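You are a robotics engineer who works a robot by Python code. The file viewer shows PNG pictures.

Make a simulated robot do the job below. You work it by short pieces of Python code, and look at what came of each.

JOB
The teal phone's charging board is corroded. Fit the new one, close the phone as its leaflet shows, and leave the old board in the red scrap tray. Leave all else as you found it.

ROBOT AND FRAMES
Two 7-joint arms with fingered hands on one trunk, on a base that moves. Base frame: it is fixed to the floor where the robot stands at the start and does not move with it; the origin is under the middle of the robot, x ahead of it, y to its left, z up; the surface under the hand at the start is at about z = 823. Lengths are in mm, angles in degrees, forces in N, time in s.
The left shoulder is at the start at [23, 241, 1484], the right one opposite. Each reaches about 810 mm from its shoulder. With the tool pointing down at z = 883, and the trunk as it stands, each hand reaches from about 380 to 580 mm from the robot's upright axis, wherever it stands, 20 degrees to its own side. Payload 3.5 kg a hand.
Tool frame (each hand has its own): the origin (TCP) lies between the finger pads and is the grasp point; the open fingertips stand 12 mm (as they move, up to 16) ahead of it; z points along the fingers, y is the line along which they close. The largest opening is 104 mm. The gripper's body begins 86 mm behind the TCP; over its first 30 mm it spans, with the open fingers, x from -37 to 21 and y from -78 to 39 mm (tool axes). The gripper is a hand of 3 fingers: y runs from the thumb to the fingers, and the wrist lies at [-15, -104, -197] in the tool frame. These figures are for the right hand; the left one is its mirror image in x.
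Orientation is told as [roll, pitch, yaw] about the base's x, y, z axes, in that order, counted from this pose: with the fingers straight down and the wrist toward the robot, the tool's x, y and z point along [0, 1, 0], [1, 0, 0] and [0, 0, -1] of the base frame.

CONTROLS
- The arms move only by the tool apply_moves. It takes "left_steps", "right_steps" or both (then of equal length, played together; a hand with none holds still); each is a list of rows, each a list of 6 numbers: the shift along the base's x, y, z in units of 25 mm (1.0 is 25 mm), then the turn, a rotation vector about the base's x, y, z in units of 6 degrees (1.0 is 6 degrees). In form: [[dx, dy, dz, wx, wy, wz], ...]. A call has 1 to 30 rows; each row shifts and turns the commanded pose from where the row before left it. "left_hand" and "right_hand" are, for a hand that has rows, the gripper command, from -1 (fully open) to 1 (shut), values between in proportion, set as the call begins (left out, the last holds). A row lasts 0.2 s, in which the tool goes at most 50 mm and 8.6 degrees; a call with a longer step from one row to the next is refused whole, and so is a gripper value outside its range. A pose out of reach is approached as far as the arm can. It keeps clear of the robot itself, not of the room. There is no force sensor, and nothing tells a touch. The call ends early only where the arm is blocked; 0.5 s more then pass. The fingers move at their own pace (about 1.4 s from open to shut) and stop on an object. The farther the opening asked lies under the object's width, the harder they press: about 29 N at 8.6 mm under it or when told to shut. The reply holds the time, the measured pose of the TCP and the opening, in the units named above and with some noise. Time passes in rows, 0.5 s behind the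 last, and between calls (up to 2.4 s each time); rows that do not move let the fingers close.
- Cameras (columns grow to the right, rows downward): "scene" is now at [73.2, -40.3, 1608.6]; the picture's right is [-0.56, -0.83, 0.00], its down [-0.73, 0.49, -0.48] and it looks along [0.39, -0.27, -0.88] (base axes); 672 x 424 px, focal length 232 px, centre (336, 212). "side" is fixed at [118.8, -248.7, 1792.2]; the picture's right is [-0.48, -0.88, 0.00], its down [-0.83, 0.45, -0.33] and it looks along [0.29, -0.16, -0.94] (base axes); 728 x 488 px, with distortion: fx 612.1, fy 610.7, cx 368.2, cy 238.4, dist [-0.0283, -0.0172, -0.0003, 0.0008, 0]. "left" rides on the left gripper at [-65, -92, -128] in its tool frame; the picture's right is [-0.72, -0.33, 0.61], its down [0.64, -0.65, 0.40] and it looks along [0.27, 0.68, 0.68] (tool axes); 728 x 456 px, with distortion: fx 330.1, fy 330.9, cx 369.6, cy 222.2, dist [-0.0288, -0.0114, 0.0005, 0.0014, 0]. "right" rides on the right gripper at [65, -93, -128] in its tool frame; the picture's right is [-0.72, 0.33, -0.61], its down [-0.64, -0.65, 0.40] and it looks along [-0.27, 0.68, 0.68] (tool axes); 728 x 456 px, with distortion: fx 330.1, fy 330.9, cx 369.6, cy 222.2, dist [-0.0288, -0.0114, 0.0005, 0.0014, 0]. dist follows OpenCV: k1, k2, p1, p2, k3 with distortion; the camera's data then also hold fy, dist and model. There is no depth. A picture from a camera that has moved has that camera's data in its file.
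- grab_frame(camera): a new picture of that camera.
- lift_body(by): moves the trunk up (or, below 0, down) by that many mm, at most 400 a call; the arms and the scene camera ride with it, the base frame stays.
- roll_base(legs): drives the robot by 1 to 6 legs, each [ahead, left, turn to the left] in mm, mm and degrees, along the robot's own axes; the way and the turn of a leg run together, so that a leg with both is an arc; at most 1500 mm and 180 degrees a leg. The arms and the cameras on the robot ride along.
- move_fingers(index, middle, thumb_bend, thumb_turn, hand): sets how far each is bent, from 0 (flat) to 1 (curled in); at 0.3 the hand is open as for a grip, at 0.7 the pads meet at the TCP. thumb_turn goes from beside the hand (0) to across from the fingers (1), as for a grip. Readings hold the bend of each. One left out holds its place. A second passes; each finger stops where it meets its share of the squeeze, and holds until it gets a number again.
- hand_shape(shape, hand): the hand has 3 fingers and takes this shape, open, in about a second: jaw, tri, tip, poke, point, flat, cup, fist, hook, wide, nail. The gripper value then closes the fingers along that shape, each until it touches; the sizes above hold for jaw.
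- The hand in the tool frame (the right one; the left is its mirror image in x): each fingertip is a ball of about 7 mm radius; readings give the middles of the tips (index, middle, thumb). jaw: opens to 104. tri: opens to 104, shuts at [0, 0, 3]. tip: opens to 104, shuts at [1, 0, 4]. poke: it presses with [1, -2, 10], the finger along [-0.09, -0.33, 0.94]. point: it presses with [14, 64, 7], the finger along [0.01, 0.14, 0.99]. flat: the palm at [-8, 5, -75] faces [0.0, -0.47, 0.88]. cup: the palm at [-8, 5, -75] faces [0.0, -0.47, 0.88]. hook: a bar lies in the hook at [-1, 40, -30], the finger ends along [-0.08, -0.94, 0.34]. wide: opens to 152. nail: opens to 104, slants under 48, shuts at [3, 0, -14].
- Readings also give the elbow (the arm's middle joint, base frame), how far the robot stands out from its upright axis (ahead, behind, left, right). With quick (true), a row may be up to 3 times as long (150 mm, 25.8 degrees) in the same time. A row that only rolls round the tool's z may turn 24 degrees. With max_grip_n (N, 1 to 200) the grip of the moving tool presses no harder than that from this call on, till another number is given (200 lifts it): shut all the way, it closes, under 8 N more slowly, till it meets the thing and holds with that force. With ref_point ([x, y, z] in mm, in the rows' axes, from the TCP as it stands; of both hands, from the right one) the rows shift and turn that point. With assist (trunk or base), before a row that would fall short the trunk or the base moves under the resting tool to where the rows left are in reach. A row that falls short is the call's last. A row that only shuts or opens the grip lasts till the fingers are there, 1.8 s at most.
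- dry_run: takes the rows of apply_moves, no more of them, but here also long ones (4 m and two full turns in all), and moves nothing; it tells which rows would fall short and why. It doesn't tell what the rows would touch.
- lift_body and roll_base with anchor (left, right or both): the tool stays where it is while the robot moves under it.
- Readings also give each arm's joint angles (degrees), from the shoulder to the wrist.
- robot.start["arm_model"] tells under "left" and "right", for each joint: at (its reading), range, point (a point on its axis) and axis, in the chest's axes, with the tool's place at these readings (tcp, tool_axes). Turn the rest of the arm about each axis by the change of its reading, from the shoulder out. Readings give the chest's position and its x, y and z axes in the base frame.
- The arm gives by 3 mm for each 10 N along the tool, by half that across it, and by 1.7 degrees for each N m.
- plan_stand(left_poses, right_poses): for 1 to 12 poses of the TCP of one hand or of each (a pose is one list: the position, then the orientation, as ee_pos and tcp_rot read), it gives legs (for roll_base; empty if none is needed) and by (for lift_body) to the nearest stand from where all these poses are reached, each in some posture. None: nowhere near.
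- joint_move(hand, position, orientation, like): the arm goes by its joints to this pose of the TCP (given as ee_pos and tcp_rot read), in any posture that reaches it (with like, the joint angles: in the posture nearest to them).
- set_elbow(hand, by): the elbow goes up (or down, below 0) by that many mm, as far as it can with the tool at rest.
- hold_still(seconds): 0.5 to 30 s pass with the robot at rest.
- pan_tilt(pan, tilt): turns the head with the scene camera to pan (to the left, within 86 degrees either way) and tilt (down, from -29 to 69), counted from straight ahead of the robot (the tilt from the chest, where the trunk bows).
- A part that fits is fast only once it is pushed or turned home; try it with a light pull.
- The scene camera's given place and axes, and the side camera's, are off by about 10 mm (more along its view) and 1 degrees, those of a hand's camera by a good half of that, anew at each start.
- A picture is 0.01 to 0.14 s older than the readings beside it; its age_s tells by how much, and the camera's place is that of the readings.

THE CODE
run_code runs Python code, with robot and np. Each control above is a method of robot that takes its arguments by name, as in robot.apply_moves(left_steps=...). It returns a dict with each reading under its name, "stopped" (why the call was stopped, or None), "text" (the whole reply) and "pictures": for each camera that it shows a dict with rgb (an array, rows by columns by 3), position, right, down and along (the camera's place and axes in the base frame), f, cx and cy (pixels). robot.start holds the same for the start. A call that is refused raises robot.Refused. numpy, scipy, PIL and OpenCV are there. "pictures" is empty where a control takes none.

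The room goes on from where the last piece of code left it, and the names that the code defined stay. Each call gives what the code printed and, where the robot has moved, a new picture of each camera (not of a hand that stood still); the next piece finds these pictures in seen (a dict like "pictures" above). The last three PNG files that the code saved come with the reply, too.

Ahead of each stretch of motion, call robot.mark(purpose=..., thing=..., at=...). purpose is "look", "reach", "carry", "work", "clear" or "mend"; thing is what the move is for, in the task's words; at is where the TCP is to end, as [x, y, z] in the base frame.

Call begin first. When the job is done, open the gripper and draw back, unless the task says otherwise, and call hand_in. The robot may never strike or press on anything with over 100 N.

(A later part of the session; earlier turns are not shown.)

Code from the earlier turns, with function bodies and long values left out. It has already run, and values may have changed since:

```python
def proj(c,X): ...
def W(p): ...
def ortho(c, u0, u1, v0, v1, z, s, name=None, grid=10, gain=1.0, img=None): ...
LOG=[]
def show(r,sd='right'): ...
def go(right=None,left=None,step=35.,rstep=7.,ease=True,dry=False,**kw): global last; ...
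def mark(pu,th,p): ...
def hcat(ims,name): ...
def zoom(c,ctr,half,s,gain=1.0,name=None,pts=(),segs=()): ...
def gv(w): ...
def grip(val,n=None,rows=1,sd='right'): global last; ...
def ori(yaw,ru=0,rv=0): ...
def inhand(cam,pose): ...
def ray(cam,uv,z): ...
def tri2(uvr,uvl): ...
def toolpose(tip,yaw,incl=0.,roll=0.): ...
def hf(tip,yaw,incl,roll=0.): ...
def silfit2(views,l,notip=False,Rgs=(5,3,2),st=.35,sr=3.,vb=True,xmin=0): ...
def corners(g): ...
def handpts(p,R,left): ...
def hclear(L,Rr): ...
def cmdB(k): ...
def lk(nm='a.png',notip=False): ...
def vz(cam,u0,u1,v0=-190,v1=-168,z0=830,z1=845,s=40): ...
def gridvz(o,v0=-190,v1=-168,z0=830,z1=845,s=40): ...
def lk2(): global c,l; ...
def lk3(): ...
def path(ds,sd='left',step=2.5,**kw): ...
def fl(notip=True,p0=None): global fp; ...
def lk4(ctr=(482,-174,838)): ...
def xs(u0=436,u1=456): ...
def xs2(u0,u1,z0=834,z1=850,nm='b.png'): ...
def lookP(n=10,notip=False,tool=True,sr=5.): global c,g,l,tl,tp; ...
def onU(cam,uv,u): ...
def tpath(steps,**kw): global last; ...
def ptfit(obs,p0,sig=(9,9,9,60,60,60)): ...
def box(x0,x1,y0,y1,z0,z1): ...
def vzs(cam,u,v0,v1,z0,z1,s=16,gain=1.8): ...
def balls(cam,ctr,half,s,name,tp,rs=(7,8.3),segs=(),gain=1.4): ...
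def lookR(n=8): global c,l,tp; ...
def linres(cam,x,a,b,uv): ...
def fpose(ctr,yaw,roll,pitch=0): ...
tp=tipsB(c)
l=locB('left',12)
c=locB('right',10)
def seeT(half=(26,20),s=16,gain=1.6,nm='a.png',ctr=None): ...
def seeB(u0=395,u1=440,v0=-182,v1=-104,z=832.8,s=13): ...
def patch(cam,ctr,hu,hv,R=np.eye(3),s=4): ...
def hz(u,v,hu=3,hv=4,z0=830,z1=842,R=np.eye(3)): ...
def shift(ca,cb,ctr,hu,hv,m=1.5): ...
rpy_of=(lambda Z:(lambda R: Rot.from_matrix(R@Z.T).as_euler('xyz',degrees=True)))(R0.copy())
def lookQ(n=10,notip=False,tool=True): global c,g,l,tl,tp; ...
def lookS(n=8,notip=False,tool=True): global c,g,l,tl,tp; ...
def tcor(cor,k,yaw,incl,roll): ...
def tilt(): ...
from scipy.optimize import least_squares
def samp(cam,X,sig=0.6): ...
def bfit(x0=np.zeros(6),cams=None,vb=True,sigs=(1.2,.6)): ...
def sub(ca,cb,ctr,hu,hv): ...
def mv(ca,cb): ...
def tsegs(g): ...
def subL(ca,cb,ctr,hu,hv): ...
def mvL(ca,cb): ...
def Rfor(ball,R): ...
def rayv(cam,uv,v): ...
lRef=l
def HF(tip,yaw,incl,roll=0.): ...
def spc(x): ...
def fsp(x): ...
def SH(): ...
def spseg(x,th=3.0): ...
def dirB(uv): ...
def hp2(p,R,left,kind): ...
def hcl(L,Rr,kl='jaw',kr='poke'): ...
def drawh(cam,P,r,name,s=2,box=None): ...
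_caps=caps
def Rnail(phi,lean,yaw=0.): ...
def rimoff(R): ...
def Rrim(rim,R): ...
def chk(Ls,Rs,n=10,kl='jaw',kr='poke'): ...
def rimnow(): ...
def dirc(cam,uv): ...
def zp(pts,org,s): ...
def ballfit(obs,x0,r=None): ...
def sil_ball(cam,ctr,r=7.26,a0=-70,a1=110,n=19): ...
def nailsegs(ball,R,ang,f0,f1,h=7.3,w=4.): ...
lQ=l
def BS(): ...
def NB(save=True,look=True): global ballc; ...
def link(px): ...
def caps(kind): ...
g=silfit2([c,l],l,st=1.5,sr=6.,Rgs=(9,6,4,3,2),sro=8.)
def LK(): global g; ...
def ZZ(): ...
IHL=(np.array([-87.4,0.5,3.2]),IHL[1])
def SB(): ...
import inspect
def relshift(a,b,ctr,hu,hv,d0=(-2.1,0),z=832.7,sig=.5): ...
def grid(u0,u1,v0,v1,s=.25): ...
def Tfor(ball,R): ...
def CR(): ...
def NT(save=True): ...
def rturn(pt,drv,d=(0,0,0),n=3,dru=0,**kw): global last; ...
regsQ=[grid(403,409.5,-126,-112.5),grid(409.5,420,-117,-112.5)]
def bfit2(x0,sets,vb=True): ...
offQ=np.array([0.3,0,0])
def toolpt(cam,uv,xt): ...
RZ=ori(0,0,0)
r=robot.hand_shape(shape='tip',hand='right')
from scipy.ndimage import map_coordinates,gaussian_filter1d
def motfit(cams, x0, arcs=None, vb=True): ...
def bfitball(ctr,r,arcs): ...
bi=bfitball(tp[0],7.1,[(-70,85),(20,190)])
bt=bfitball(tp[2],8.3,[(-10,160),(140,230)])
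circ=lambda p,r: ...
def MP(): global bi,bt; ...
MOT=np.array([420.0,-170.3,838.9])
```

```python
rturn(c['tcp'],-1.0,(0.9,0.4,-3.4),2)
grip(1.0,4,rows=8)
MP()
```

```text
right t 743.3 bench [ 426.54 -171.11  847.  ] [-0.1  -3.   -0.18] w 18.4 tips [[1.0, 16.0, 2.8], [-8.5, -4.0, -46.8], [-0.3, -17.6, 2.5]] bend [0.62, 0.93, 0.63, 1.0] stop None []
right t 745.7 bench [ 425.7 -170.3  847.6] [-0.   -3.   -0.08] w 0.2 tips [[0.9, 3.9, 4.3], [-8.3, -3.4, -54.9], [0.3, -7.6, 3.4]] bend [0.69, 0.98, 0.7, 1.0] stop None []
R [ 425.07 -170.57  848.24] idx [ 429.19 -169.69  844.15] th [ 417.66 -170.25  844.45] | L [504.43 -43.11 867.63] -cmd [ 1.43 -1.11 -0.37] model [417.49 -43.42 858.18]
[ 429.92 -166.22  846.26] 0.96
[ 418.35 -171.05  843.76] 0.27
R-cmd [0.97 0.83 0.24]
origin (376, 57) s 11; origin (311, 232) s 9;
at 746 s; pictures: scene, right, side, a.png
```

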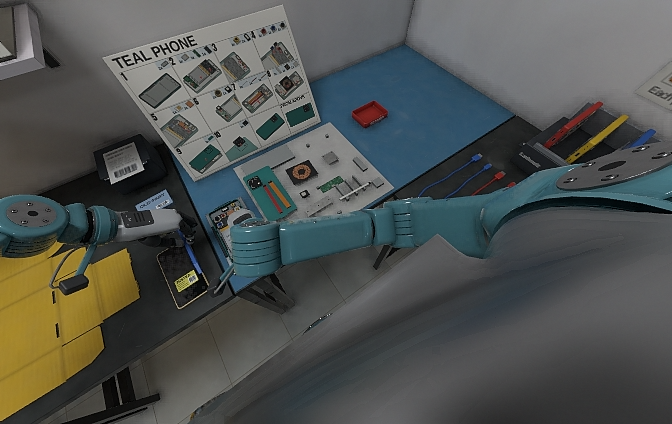

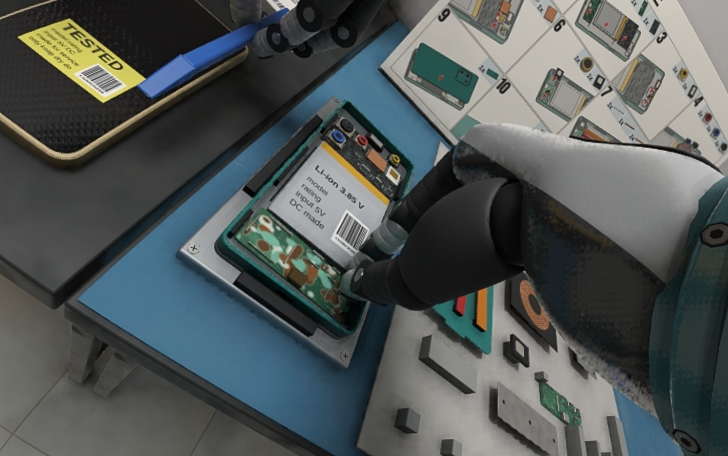

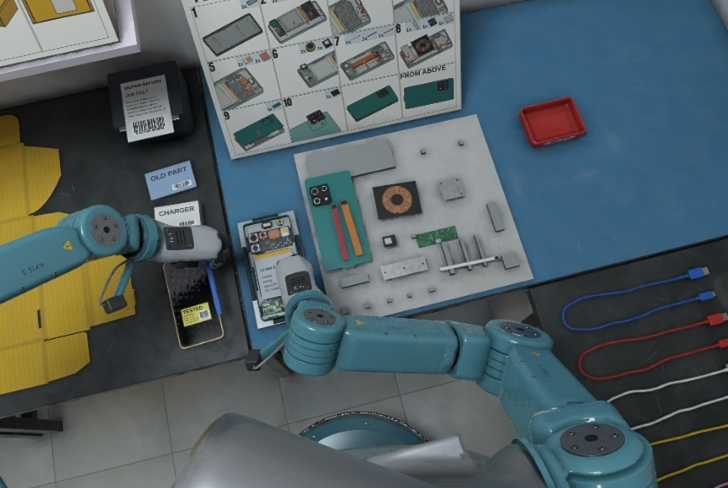

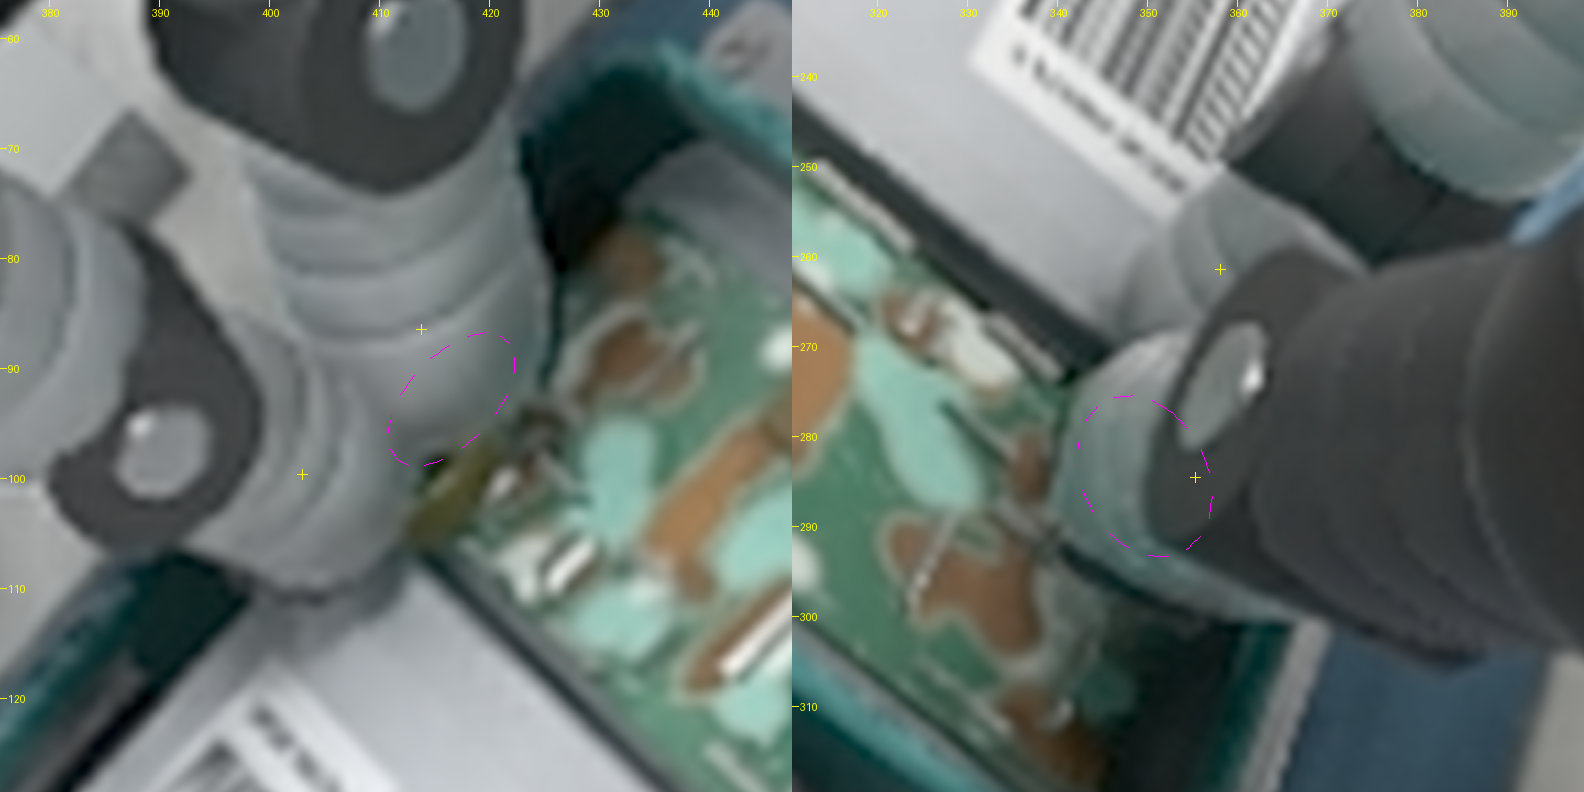

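```python
mark('mend','vibration motor',(424,-171,862))
path([(0,0,4),(0,0,10)],sd='right',step=3.5,right_hand=gv(30),max_grip_n=20)
lookS(tool=False)
hcat([zoom(l,(422,-165,838),(36,36),11,gain=1.6,segs=circ(MOT,5)),zoom(c,(420,-160,838),(50,50),8,gain=1.6,segs=circ(MOT,5))],'a.png')
```

```text
right t 746.9 bench [ 424.11 -170.52  859.2 ] [-0.1  -3.   -0.18] w 27.7 tips [[0.1, 21.8, 4.7], [-8.8, -4.2, -47.9], [0.2, -21.8, 2.7]] bend [0.58, 0.93, 0.59, 1.0] stop None []
R [ 424.88 -170.62  859.44] idx [ 446.9 -170.6  855.9] th [ 403.25 -170.36  855.58] | L [504.86 -42.81 867.84] -cmd [ 1.86 -0.81 -0.16] model [417.91 -43.14 858.38]
origin (383, 62) s 11; origin (273, 230) s 8;
at 747 s; pictures: scene, right, side, a.png
```

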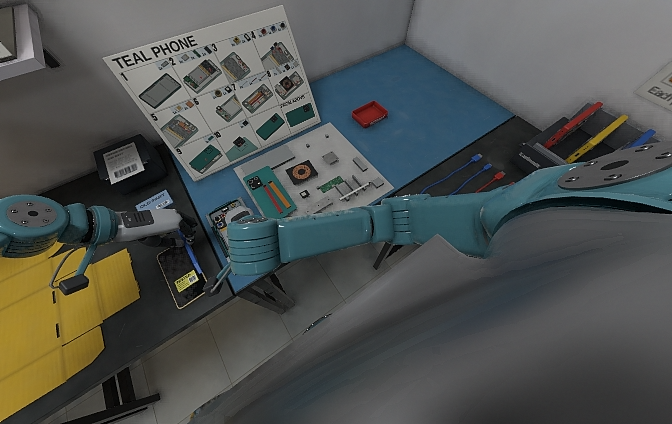

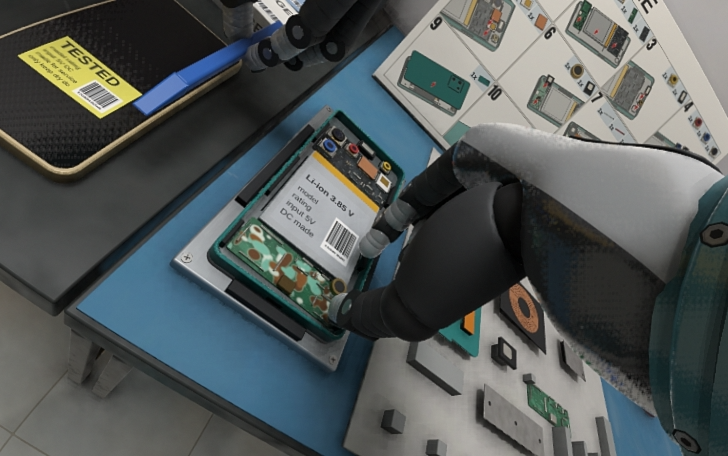

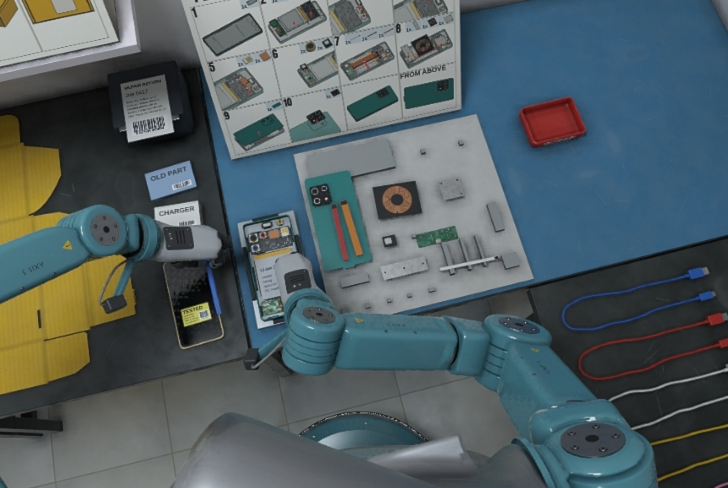

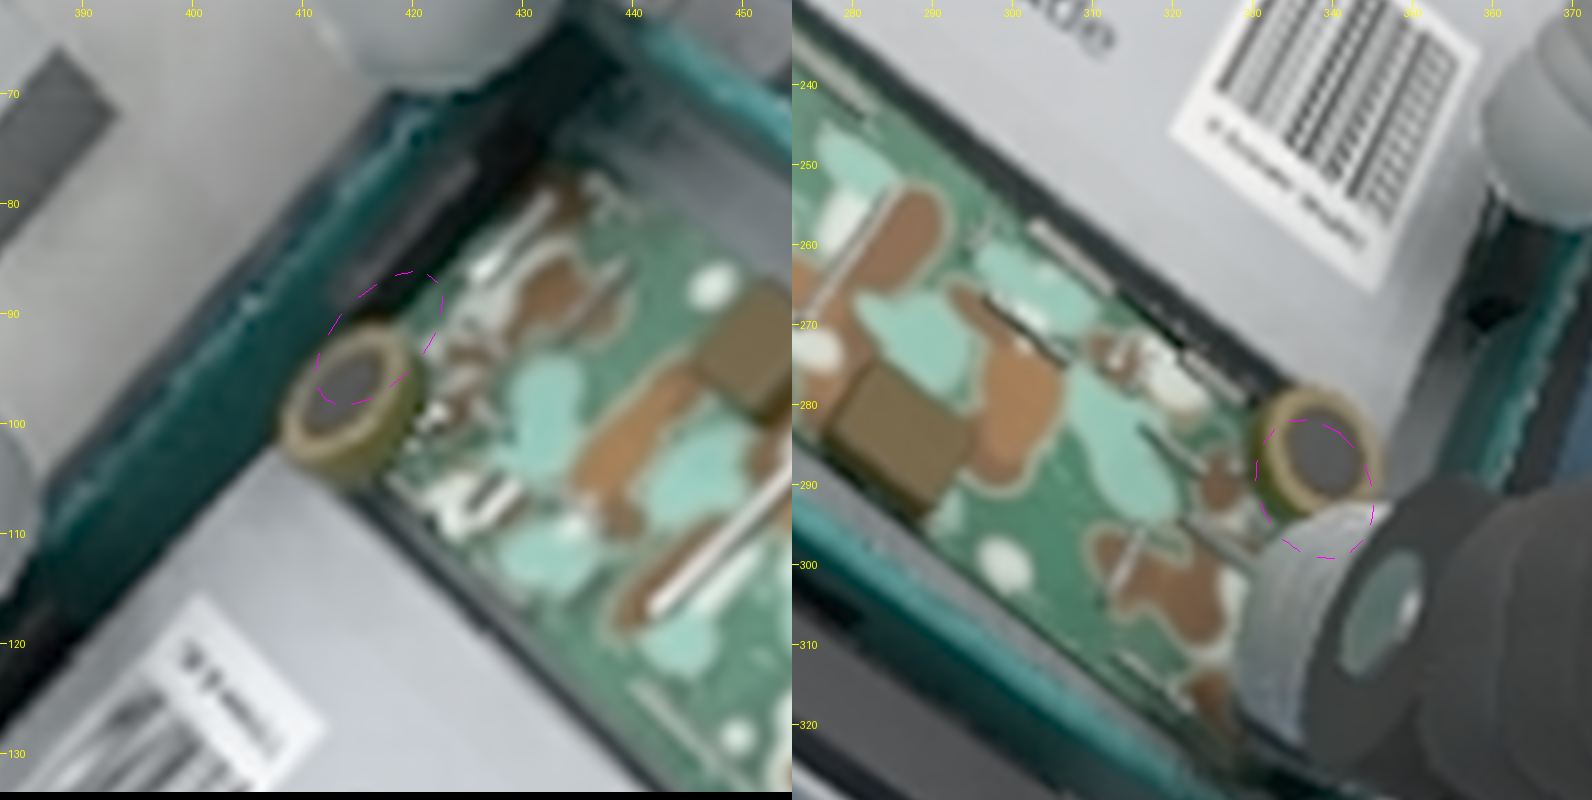

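```python
MOT=motfit([l,c],(423.3,-169.5,838.5))
lS=lRef
sets=[(lQ,k,R_,offQ) for k in (l,c) for R_ in regsQ]+[(lQ,k,grid(400.5,405.5,-157,-150),offQ) for k in (l,c)]+[(lQ,k,grid(408,413,-146,-136.5),offQ) for k in (l,c)]
bx=bfit2([3.8,-.5,1,-.5,0,-4.5],sets)
hcat([ortho(k,390,445,-188,-98,834,9,None,10,1.6) for k in (l,c)],'b.png')
print('white dot',tri2((298.9,300.3),(447.1,87.4)))
```

```text
motor [ 423.87 -170.5   837.66] r_dark 3.47 med 0.15
board d [ 3.14 -0.92  1.74] yaw,roll,pitch [-0.7  2.1 -1.4] rms 0.39
top corners NL,FL,FR,NR [[403.0, -109.1, 835.4], [427.0, -109.4, 836.0], [426.3, -179.3, 833.4], [402.3, -179.1, 832.9]]
white dot (array([ 404.1 , -154.66,  833.79]), [0.29, 0.29])
at 747 s; pictures: b.png
```

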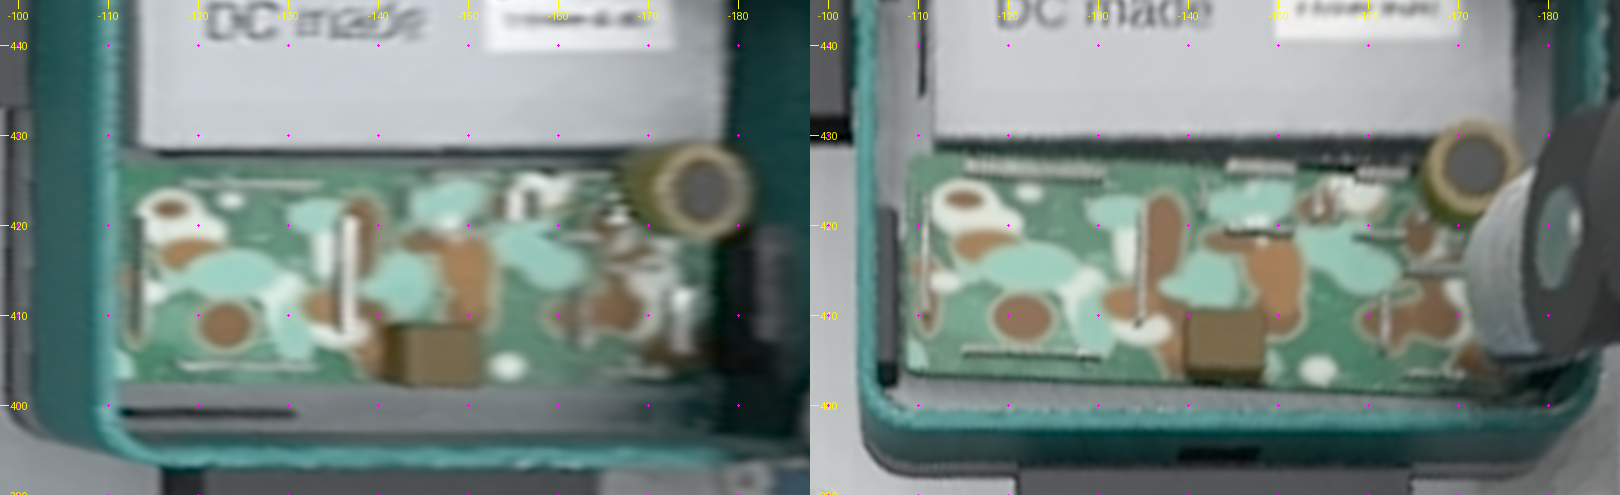

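```python
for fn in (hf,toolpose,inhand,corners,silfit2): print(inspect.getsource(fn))
g=silfit2([c,l],l,st=1.5,sr=6.,Rgs=(9,6,4,3,2),sro=8.); print(inhand(l,g)[0],IHL[0])
_caps_prev=caps
def caps(kind):
    if kind!='tip': return _caps_prev(kind)
    P=_caps('poke')[15:]
    ch=[[(1,18,3,7.5),(3,25,-15,9.5),(8,36,-43,11),(12,27,-90,12)],[(-9,-4,-47,7.5),(-10,5,-33,9),(-12,27,-45,11),(-12,27,-90,12)],[(0,-19,3,8.5),(0,-27,-18,12),(0,-42,-55,17),(-3,-52,-110,23)]]
    for q in ch:
        q=np.array(q,float)
        for a,b in zip(q[:-1],q[1:]): P=np.r_[P,np.linspace(a,b,5)]
    return P
for yaw,inc in((0,14),(10,15),(20,18)):
    Lp=hf((410,-117,834),yaw,inc,0); print(yaw,inc,Lp[0].round(0),[hcl(Lp,(np.array([u,-171,848.]),ori(0,0,-3)),'jaw','tip') for u in (428,445)])
```

```text
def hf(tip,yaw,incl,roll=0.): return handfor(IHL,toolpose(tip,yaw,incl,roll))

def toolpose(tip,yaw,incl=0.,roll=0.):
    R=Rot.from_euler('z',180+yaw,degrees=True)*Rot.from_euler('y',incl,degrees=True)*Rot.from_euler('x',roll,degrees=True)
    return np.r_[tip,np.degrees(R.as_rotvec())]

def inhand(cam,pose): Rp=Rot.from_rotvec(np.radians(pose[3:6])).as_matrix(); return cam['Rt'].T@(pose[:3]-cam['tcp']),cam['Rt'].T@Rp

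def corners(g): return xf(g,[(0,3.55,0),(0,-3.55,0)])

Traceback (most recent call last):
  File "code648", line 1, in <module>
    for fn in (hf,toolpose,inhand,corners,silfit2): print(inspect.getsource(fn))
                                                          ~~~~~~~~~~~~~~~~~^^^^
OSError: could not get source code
at 747 s; pictures: none, as the robot has not moved
```

```python
g=silfit2([c,l],l,st=1.5,sr=6.,Rgs=(9,6,4,3,2),sro=8.); print(inhand(l,g)[0],IHL[0],rpy_of(inhand(l,g)[1]),rpy_of(IHL[1]))
_caps_prev=caps
def caps(kind):
    if kind!='tip': return _caps_prev(kind)
    P=_caps('poke')[15:]
    ch=[[(1,18,3,7.5),(3,25,-15,9.5),(8,36,-43,11),(12,27,-90,12)],[(-9,-4,-47,7.5),(-10,5,-33,9),(-12,27,-45,11),(-12,27,-90,12)],[(0,-19,3,8.5),(0,-27,-18,12),(0,-42,-55,17),(-3,-52,-110,23)]]
    for q in ch:
        q=np.array(q,float)
        for a,b in zip(q[:-1],q[1:]): P=np.r_[P,np.linspace(a,b,5)]
    return P
for yaw,inc in((0,14),(10,15),(20,18)):
    Lp=hf((410,-117,834),yaw,inc,0); print(yaw,inc,Lp[0].round(0),[hcl(Lp,(np.array([u,-171,848.]),ori(0,0,-3)),'jaw','tip') for u in (428,445)])
hcat([zoom(l,g[:3],(50,50),8,gain=1.4,segs=tsegs(g)),zoom(c,g[:3],(50,50),8,gain=1.4,segs=tsegs(g))],'a.png')
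```

```text
sil n [51, 61] med 0.41 x [ 0.64 -2.04 -1.25  1.05 -0.64  1.9 ] tool tip [417.29 -44.3  858.19] yaw 1.8 incl 0.5 roll 0.8
[-88.03   1.66   3.33] [-87.4   0.5   3.2] [-3.58  0.99 88.07] [-2.92  0.06 90.03]
0 14 [ 493. -116.  863.] [(-7, array([ 455., -144.,  945.]), array([ 450., -159.,  939.])), (-6, array([ 455., -144.,  945.]), array([ 458., -165.,  949.]))]
10 15 [ 491. -102.  864.] [(1, array([ 457., -136.,  946.]), array([ 450., -159.,  939.])), (1, array([ 461., -135.,  935.]), array([ 467., -159.,  939.]))]
20 18 [485. -89. 868.] [(7, array([ 454., -129.,  948.]), array([ 450., -159.,  939.])), (8, array([ 454., -129.,  948.]), array([ 458., -165.,  949.]))]
origin (474, 125) s 8; origin (89, 57) s 8;
at 747 s; pictures: a.png
```

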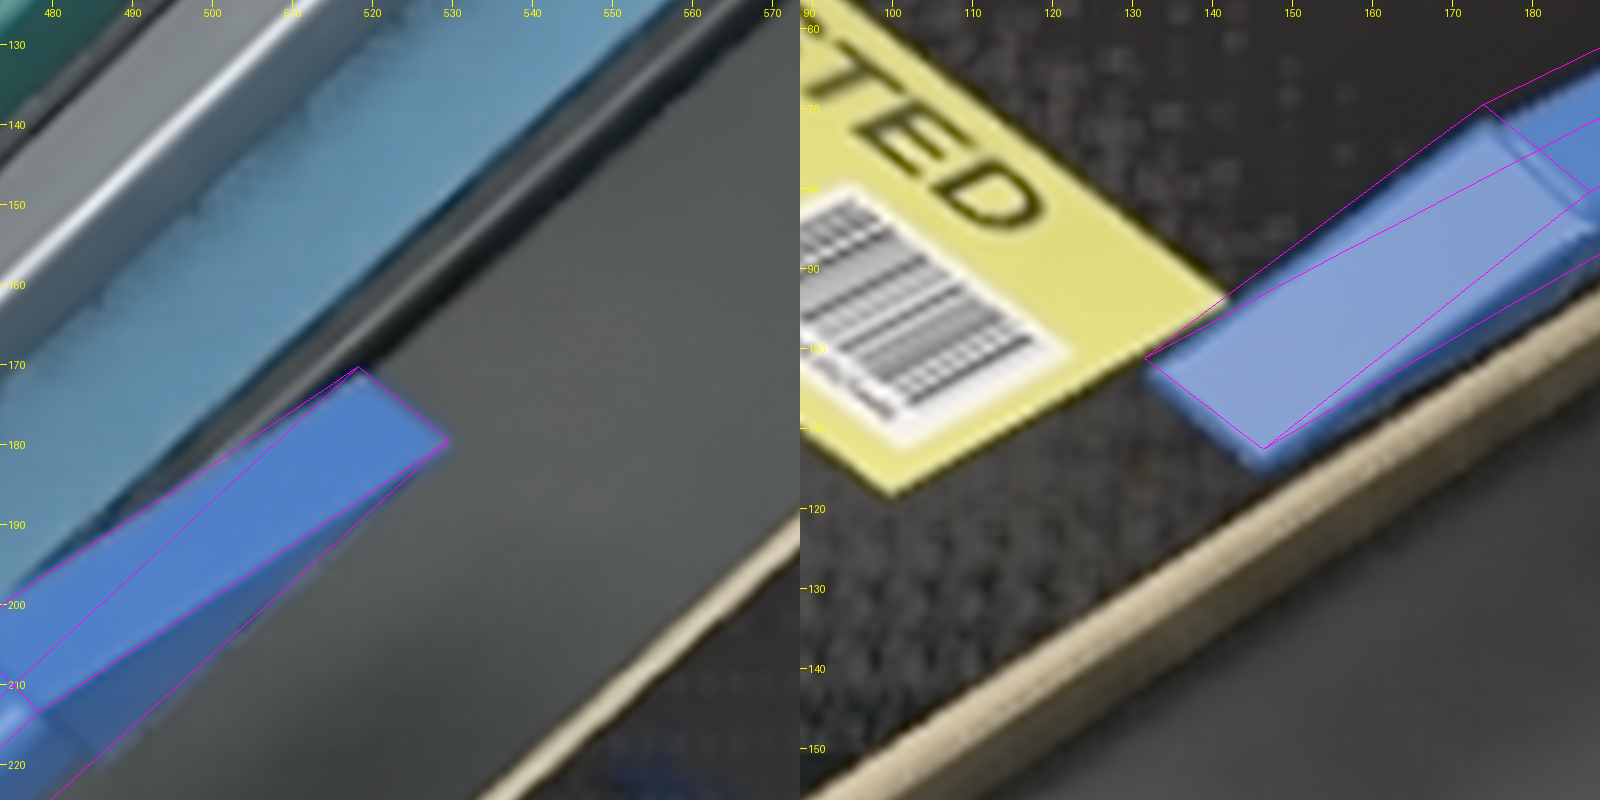

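```python
IHL=inhand(l,g)
RM=ori(0,13,-8); TKt=np.array([0.0,-18.3,3.0])
Rh=(np.array([410.5,-171.3,853])-RM@TKt,RM)
La=hf((424,-80,858),6,6,0); Lb=hf((411,-117,842),10,15,0)
chk([cmdB('left'),La,Lb],[cmdB('right'),Rh,Rh],5,'jaw','tip')
print(hcl(hf((410,-117,833.3),10,15,0),(np.array([426,-171.3,845])-RM@TKt,RM),'jaw','tip'))
mark('mend','vibration motor',Rh[0])
go(right=[Rh],left=[La],step=14,rstep=5,right_hand=gv(22))
go(left=[hf((414,-108,851),9,13,0),Lb],step=12,rstep=4)
LK()
hcat([zoom(l,(415,-143,838),(75,75),5.4,gain=1.5,segs=tsegs(g),pts=[tp[2]]),zoom(c,(415,-143,838),(75,75),5.4,gain=1.5,segs=tsegs(g),pts=[tp[2]])],'a.png')
```

```text
[(74, 849, 856), (71, 848, 857), (67, 846, 859), (63, 845, 861), (59, 844, 863), (59, 844, 863), (49, 844, 862), (39, 844, 861), (29, 844, 860), (19, 844, 859)]
(16, array([ 473., -137.,  901.]), array([ 473., -175.,  899.]))
right t 748.1 bench [ 429.04 -171.59  856.1 ] [12.9  -8.   -0.88] w 21.5 tips [[-0.5, 18.2, 3.9], [-8.8, -4.2, -47.9], [0.3, -17.2, 3.3]] bend [0.61, 0.93, 0.62, 1.0] stop None []
left t 748.1 bench [511.43 -72.84 874.6 ] [  9.9    1.5  -85.88] w 3.4 tips [[-7.2, 6.6, 4.2], [10.8, 6.9, 3.7], [-0.8, -11.2, 1.9]] bend [0.69, 0.7, 0.67, 1.0] stop None []
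left t 751.9 bench [ 494.13 -104.41  872.9 ] [ 18.7    1.7  -81.58] w 3.8 tips [[-4.7, 7.2, 4.2], [10.8, 6.9, 3.7], [0.2, -11.2, 2.8]] bend [0.7, 0.7, 0.67, 1.0] stop None []
R [ 429.44 -171.93  855.86] idx [ 448.01 -171.84  854.49] th [ 412.85 -170.65  850.37] | L [ 493.49 -104.09  873.29] -cmd [ 1.11 -0.06  0.1 ] model [ 412.15 -116.8   841.88]
sil n [94, 58] med 0.37 x [-0.38  0.34  0.64  5.7   0.19  0.29] tool tip [ 412.64 -117.91  842.33] yaw 10.1 incl 15.3 roll 5.5
[[413.2, -121.4, 842.7], [412.1, -114.4, 842.0]] inhand [-87.58   2.82   2.98]
origin (418, 69) s 5.4; origin (218, 206) s 5.4;
at 752 s; pictures: scene, right, left, side, a.png
```

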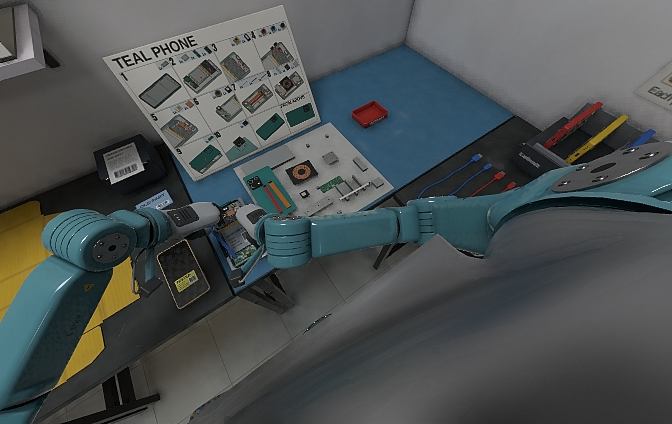

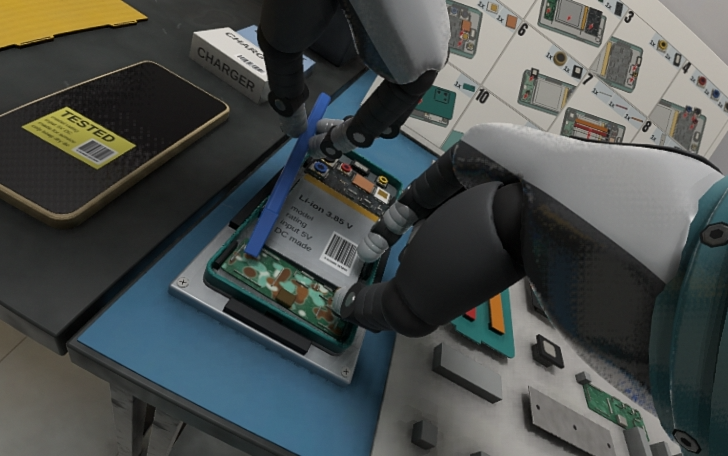

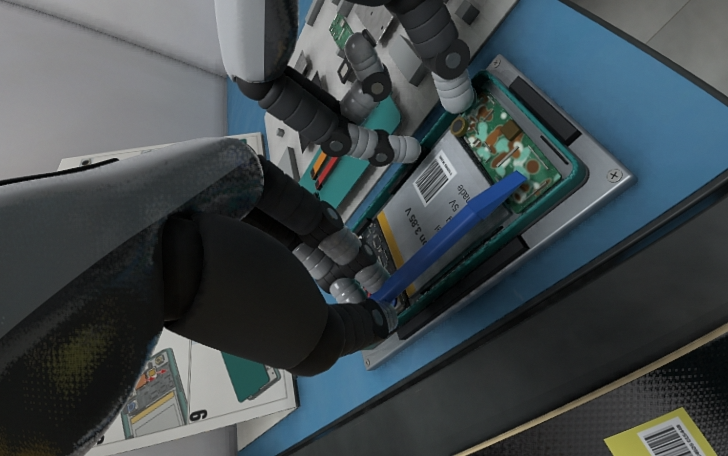

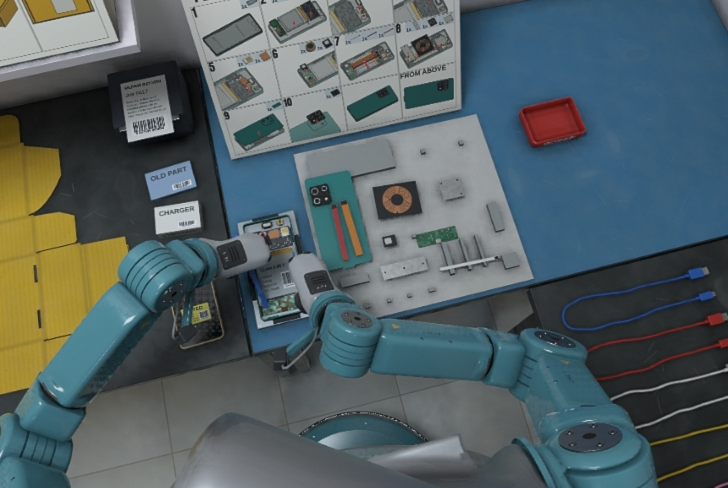

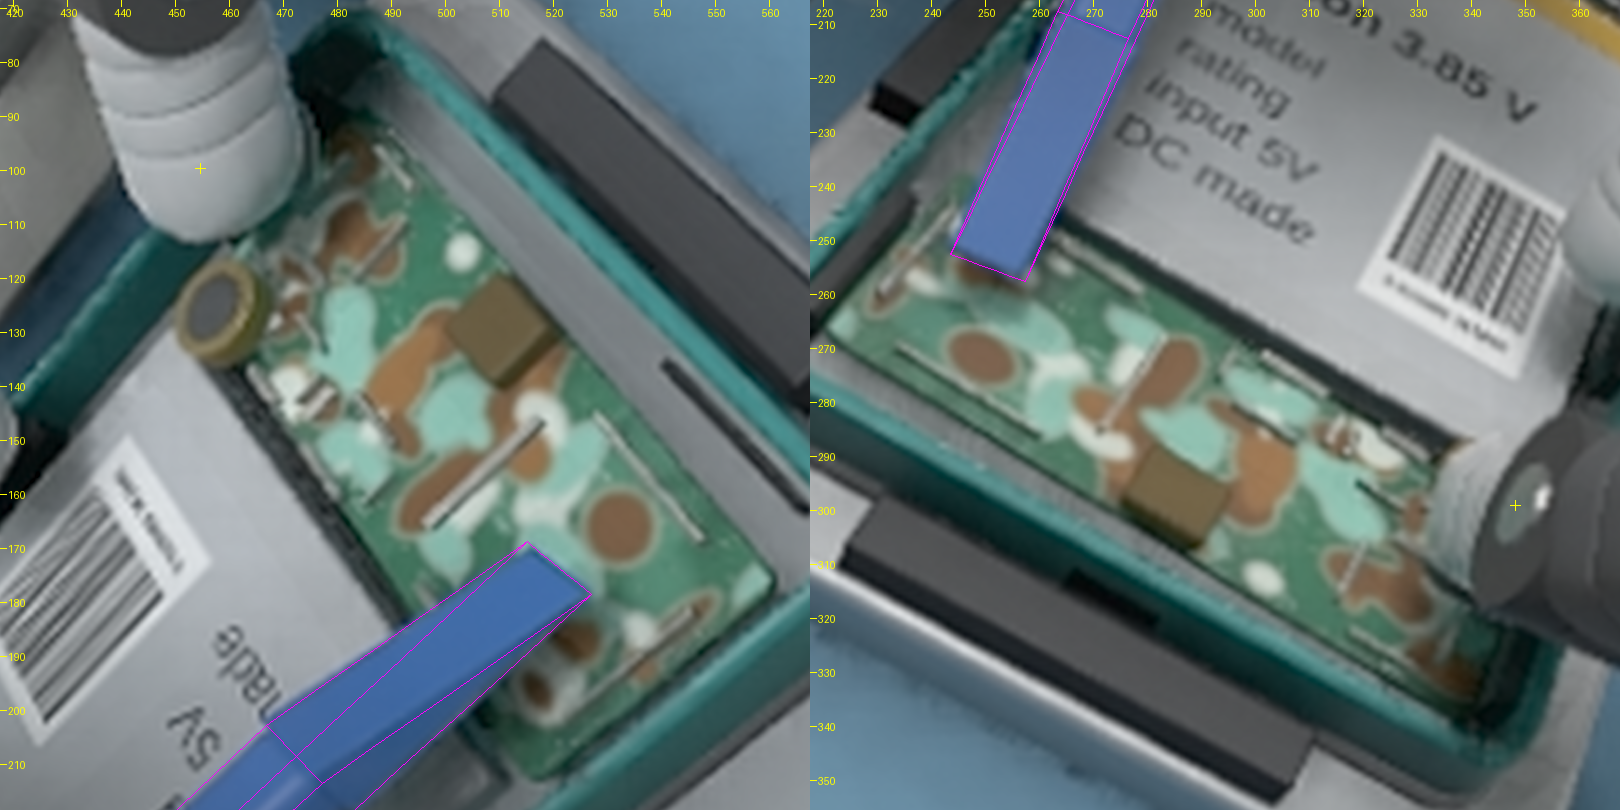

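```python
def bsets(cams): return [(lQ,k,R_,offQ) for k in cams for R_ in (grid(403,409.5,-134,-119),grid(400.5,405.5,-157,-150),grid(408,413,-146,-136.5))]
bx=bfit2(bx,bsets((l,c))); MOT=motfit([l],MOT)
lB,cB,bxB=l,c,bx.copy()
path([(-2.8,0.8,-5),(0,0,-4.4)],sd='left',step=2.6)
LK()
bx=bfit2([3.2,-.9,1.1,-.7,0,-5],bsets((l,c))); MOT=motfit([l],MOT+[0,0,1.3])
hcat([zoom(l,(415,-143,838),(75,75),5.4,gain=1.5,segs=tsegs(g),pts=[tp[2]]),zoom(c,(415,-143,838),(75,75),5.4,gain=1.5,segs=tsegs(g),pts=[tp[2]])],'a.png')
```

```text
board d [ 3.05 -0.89  1.89] yaw,roll,pitch [-0.9  1.8 -5.3] rms 0.42
top corners NL,FL,FR,NR [[403.1, -109.0, 834.6], [427.0, -109.4, 836.8], [426.0, -179.4, 834.6], [402.1, -179.0, 832.4]]
motor [381.39 -37.97 969.72] r_dark 0.01 med 0.0
left t 753.1 bench [ 488.37 -103.35  864.4 ] [ 18.6    1.8  -81.68] w 3.8 tips [[-4.7, 7.2, 4.2], [10.8, 6.9, 3.7], [0.2, -11.2, 2.8]] bend [0.7, 0.7, 0.67, 1.0] stop None []
R [ 429.44 -171.86  855.88] idx [ 448.   -171.78  854.51] th [ 412.85 -170.58  850.39] | L [ 490.14 -103.9   864.17] -cmd [ 0.57 -0.67  0.39] model [ 408.8  -116.57  832.77]
sil n [94, 59] med 0.38 x [-0.39  0.43  0.53  4.41  0.24  0.3 ] tool tip [ 409.36 -117.71  833.03] yaw 10.1 incl 15.4 roll 4.2
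[[409.9, -121.2, 833.3], [408.8, -114.2, 832.8]] inhand [-87.57   2.86   3.18]
board d [ 2.93 -0.75  1.55] yaw,roll,pitch [ -0.6  -0.4 -10.5] rms 0.45
top corners NL,FL,FR,NR [[403.1, -108.9, 831.9], [426.7, -109.2, 836.2], [425.8, -179.2, 836.6], [402.2, -178.9, 832.3]]
motor [378.04 -37.6  960.75] r_dark 0.0 med 0.15
origin (401, 68) s 5.4; origin (219, 206) s 5.4;
at 754 s; pictures: scene, left, side, a.png
```

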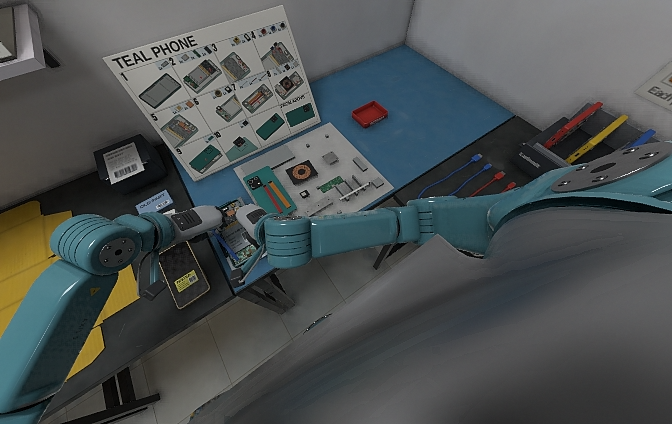

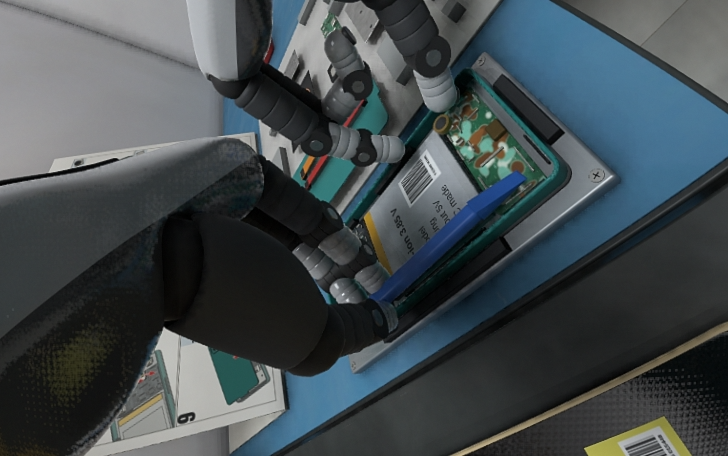

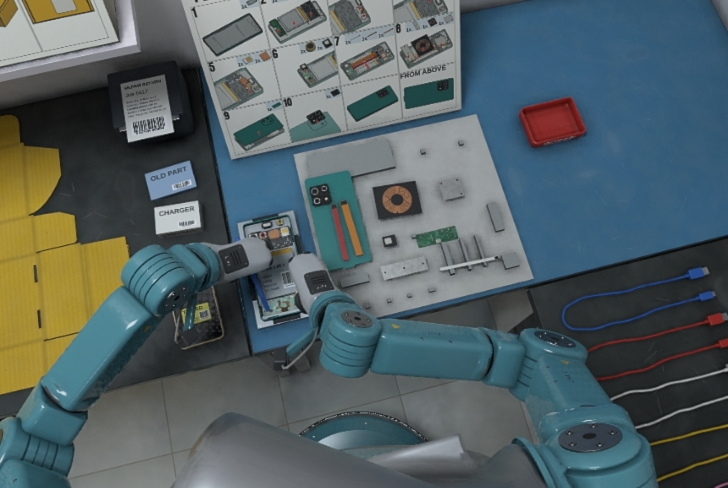

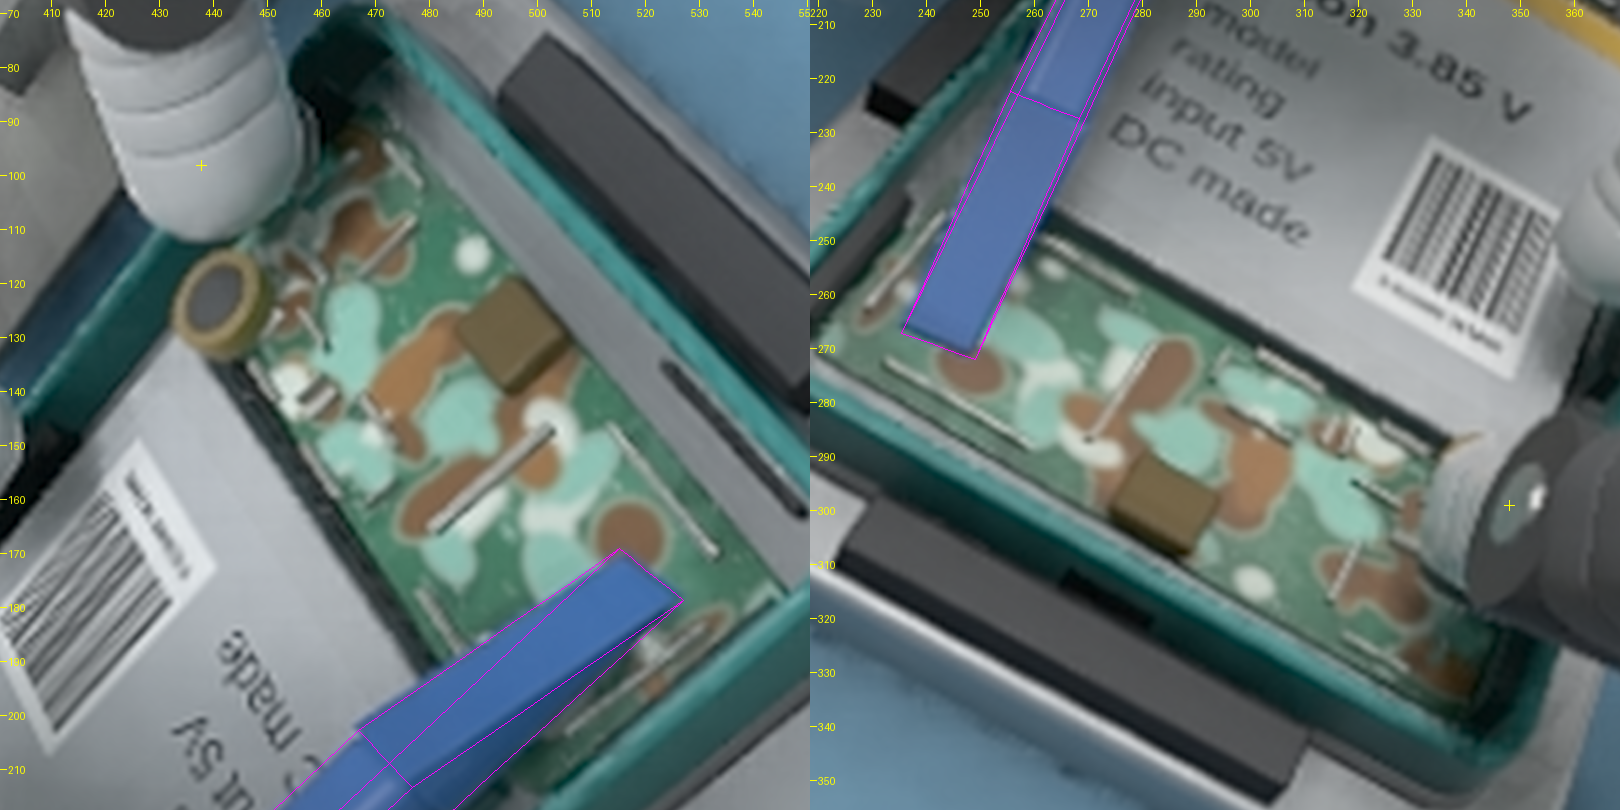

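```python
def motfit1(cam,x0,arc=(0,345)):
    x=np.array(x0,float); r1=3.45; gy=cam.get('fl',cam['rgb']).astype(np.float32)
    for it in range(5):
        ob=[]
        for a in np.radians(np.linspace(*arc,18)):
            rs=np.linspace(r1-1.8,r1+1.2,59); U=proj(cam,W(x+np.outer(rs,[np.cos(a),np.sin(a),0])))
            V=map_coordinates(gy[...,0],[U[:,1],U[:,0]],order=3); G=gaussian_filter1d(V,3,order=1); ob.append(ray(cam,U[G.argmax()],x[2])[:2])
        ob=np.array(ob); s=least_squares(lambda p:np.linalg.norm(ob-p,axis=1)-r1,x[:2],loss='soft_l1',f_scale=.15); x[:2]=s.x
    print('motor',x.round(2),'med',np.median(abs(s.fun)).round(2)); return x
MOT=motfit1(l,ray(l,(440.3,122.8),839.0))
bt=bfitball(tp[2],8.3,[(-10,160),(140,230)])
dv=(MOT[1]-0.3)-bt[1]; dz=844.3-(bt[2]+tp[2][2])/2; print(dv,dz)
path([(-0.9,dv,dz),(8.5,0,0.2)],sd='right',step=2.2)
lookS(tool=False)
hcat([zoom(l,(425,-168,838),(40,40),10,gain=1.5,pts=[tp[2]]),zoom(c,(425,-168,838),(50,50),8,gain=1.5,pts=[tp[2]])],'a.png')
```

```text
motor [ 423.16 -170.45  839.  ] med 0.15
[ 411.03 -170.91  850.64] 0.16
0.15641451228009373 -6.216793741770971
right t 755.4 bench [ 437.21 -169.22  850.4 ] [12.8  -8.   -0.88] w 21.7 tips [[-0.5, 18.2, 3.9], [-8.8, -4.2, -47.9], [0.5, -18.8, 2.7]] bend [0.61, 0.93, 0.62, 1.0] stop None []
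R [ 436.86 -171.24  850.99] idx [ 455.43 -171.14  849.62] th [ 418.61 -169.89  845.89] | L [ 490.18 -103.91  864.34] -cmd [ 0.6  -0.68  0.55] model [ 408.83 -116.59  832.96]
origin (401, 89) s 10; origin (291, 247) s 8;
at 756 s; pictures: scene, right, side, a.png
```

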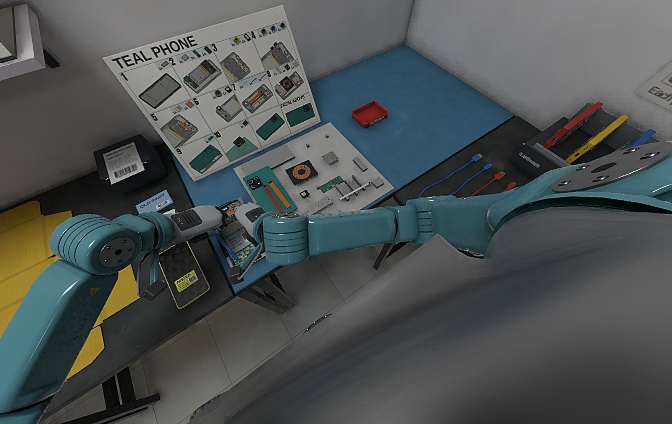

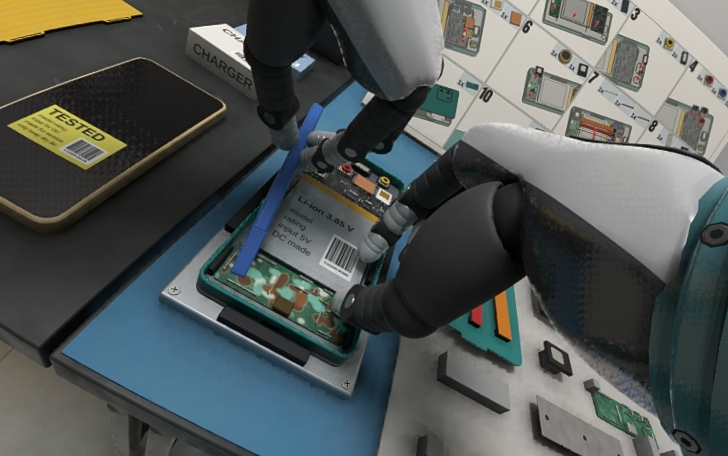

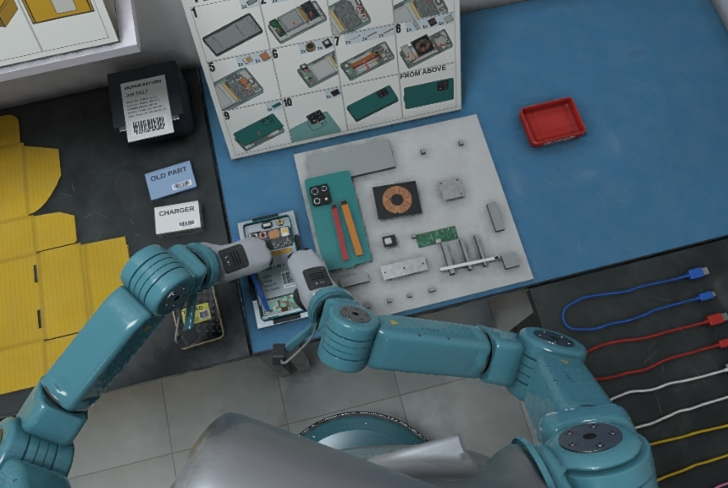

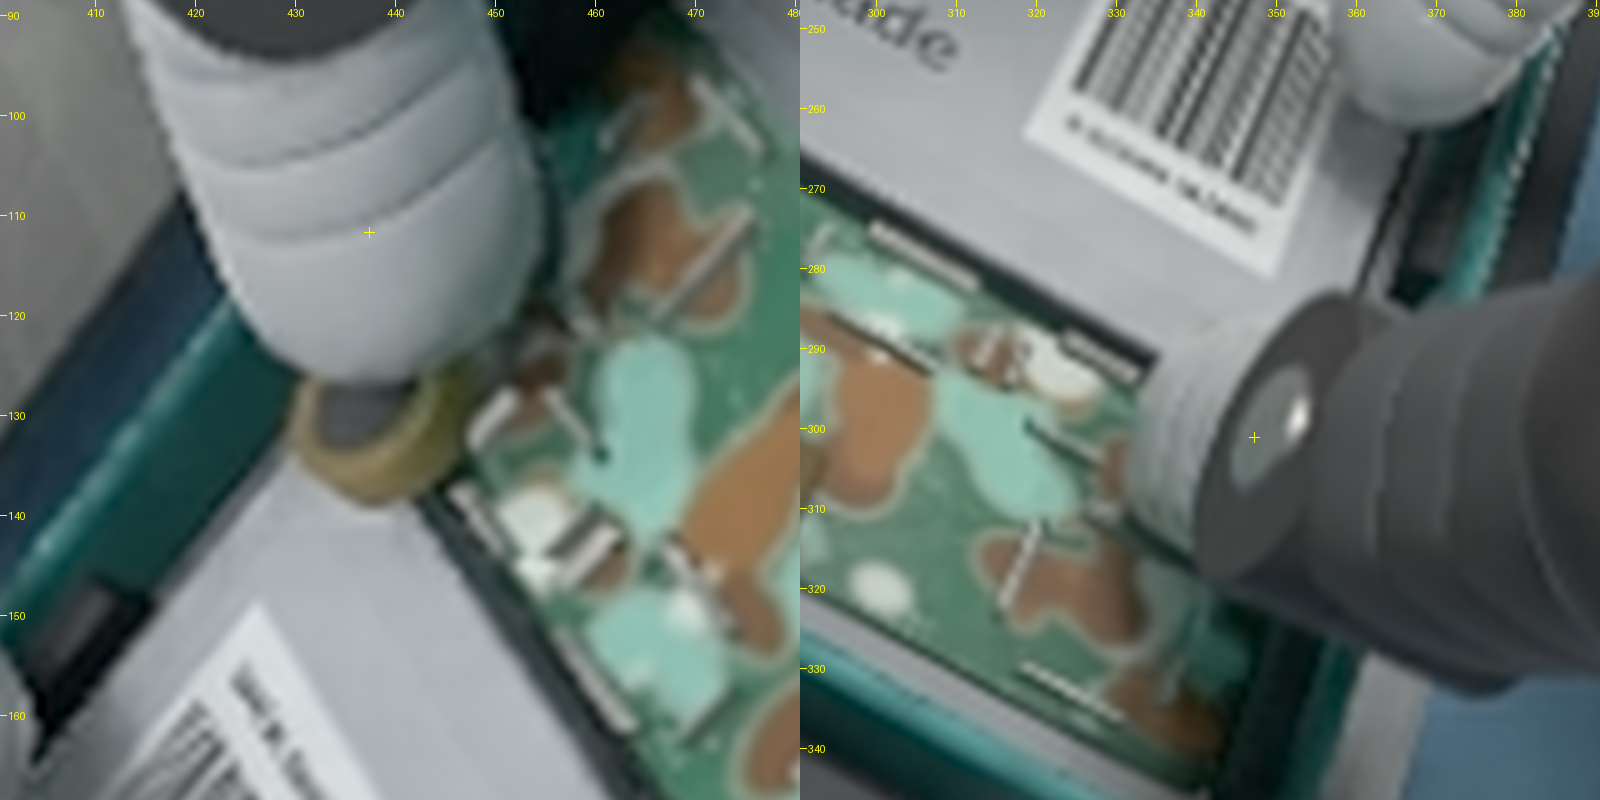

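```python
path([(5,0.3,0.6),(6,1.5,0.5)],sd='right',step=2.2)
lookS(tool=False)
hcat([zoom(l,(432,-168,838),(40,40),10,gain=1.5,pts=[tp[2]]),zoom(c,(432,-168,838),(50,50),8,gain=1.5,pts=[tp[2]])],'a.png')
```

```text
right t 757.9 bench [ 447.55 -168.04  853.3 ] [12.8  -8.   -0.88] w 20.1 tips [[-0.5, 18.2, 3.9], [-8.8, -4.2, -47.9], [-0.4, -17.5, 2.8]] bend [0.61, 0.93, 0.63, 1.0] stop None []
R [ 447.46 -169.21  852.87] idx [ 466.03 -169.13  851.49] th [ 430.52 -168.72  847.67] | L [ 490.06 -103.88  864.31] -cmd [ 0.48 -0.66  0.53] model [ 408.71 -116.53  832.93]
origin (393, 99) s 10; origin (291, 256) s 8;
at 758 s; pictures: scene, right, side, a.png
```

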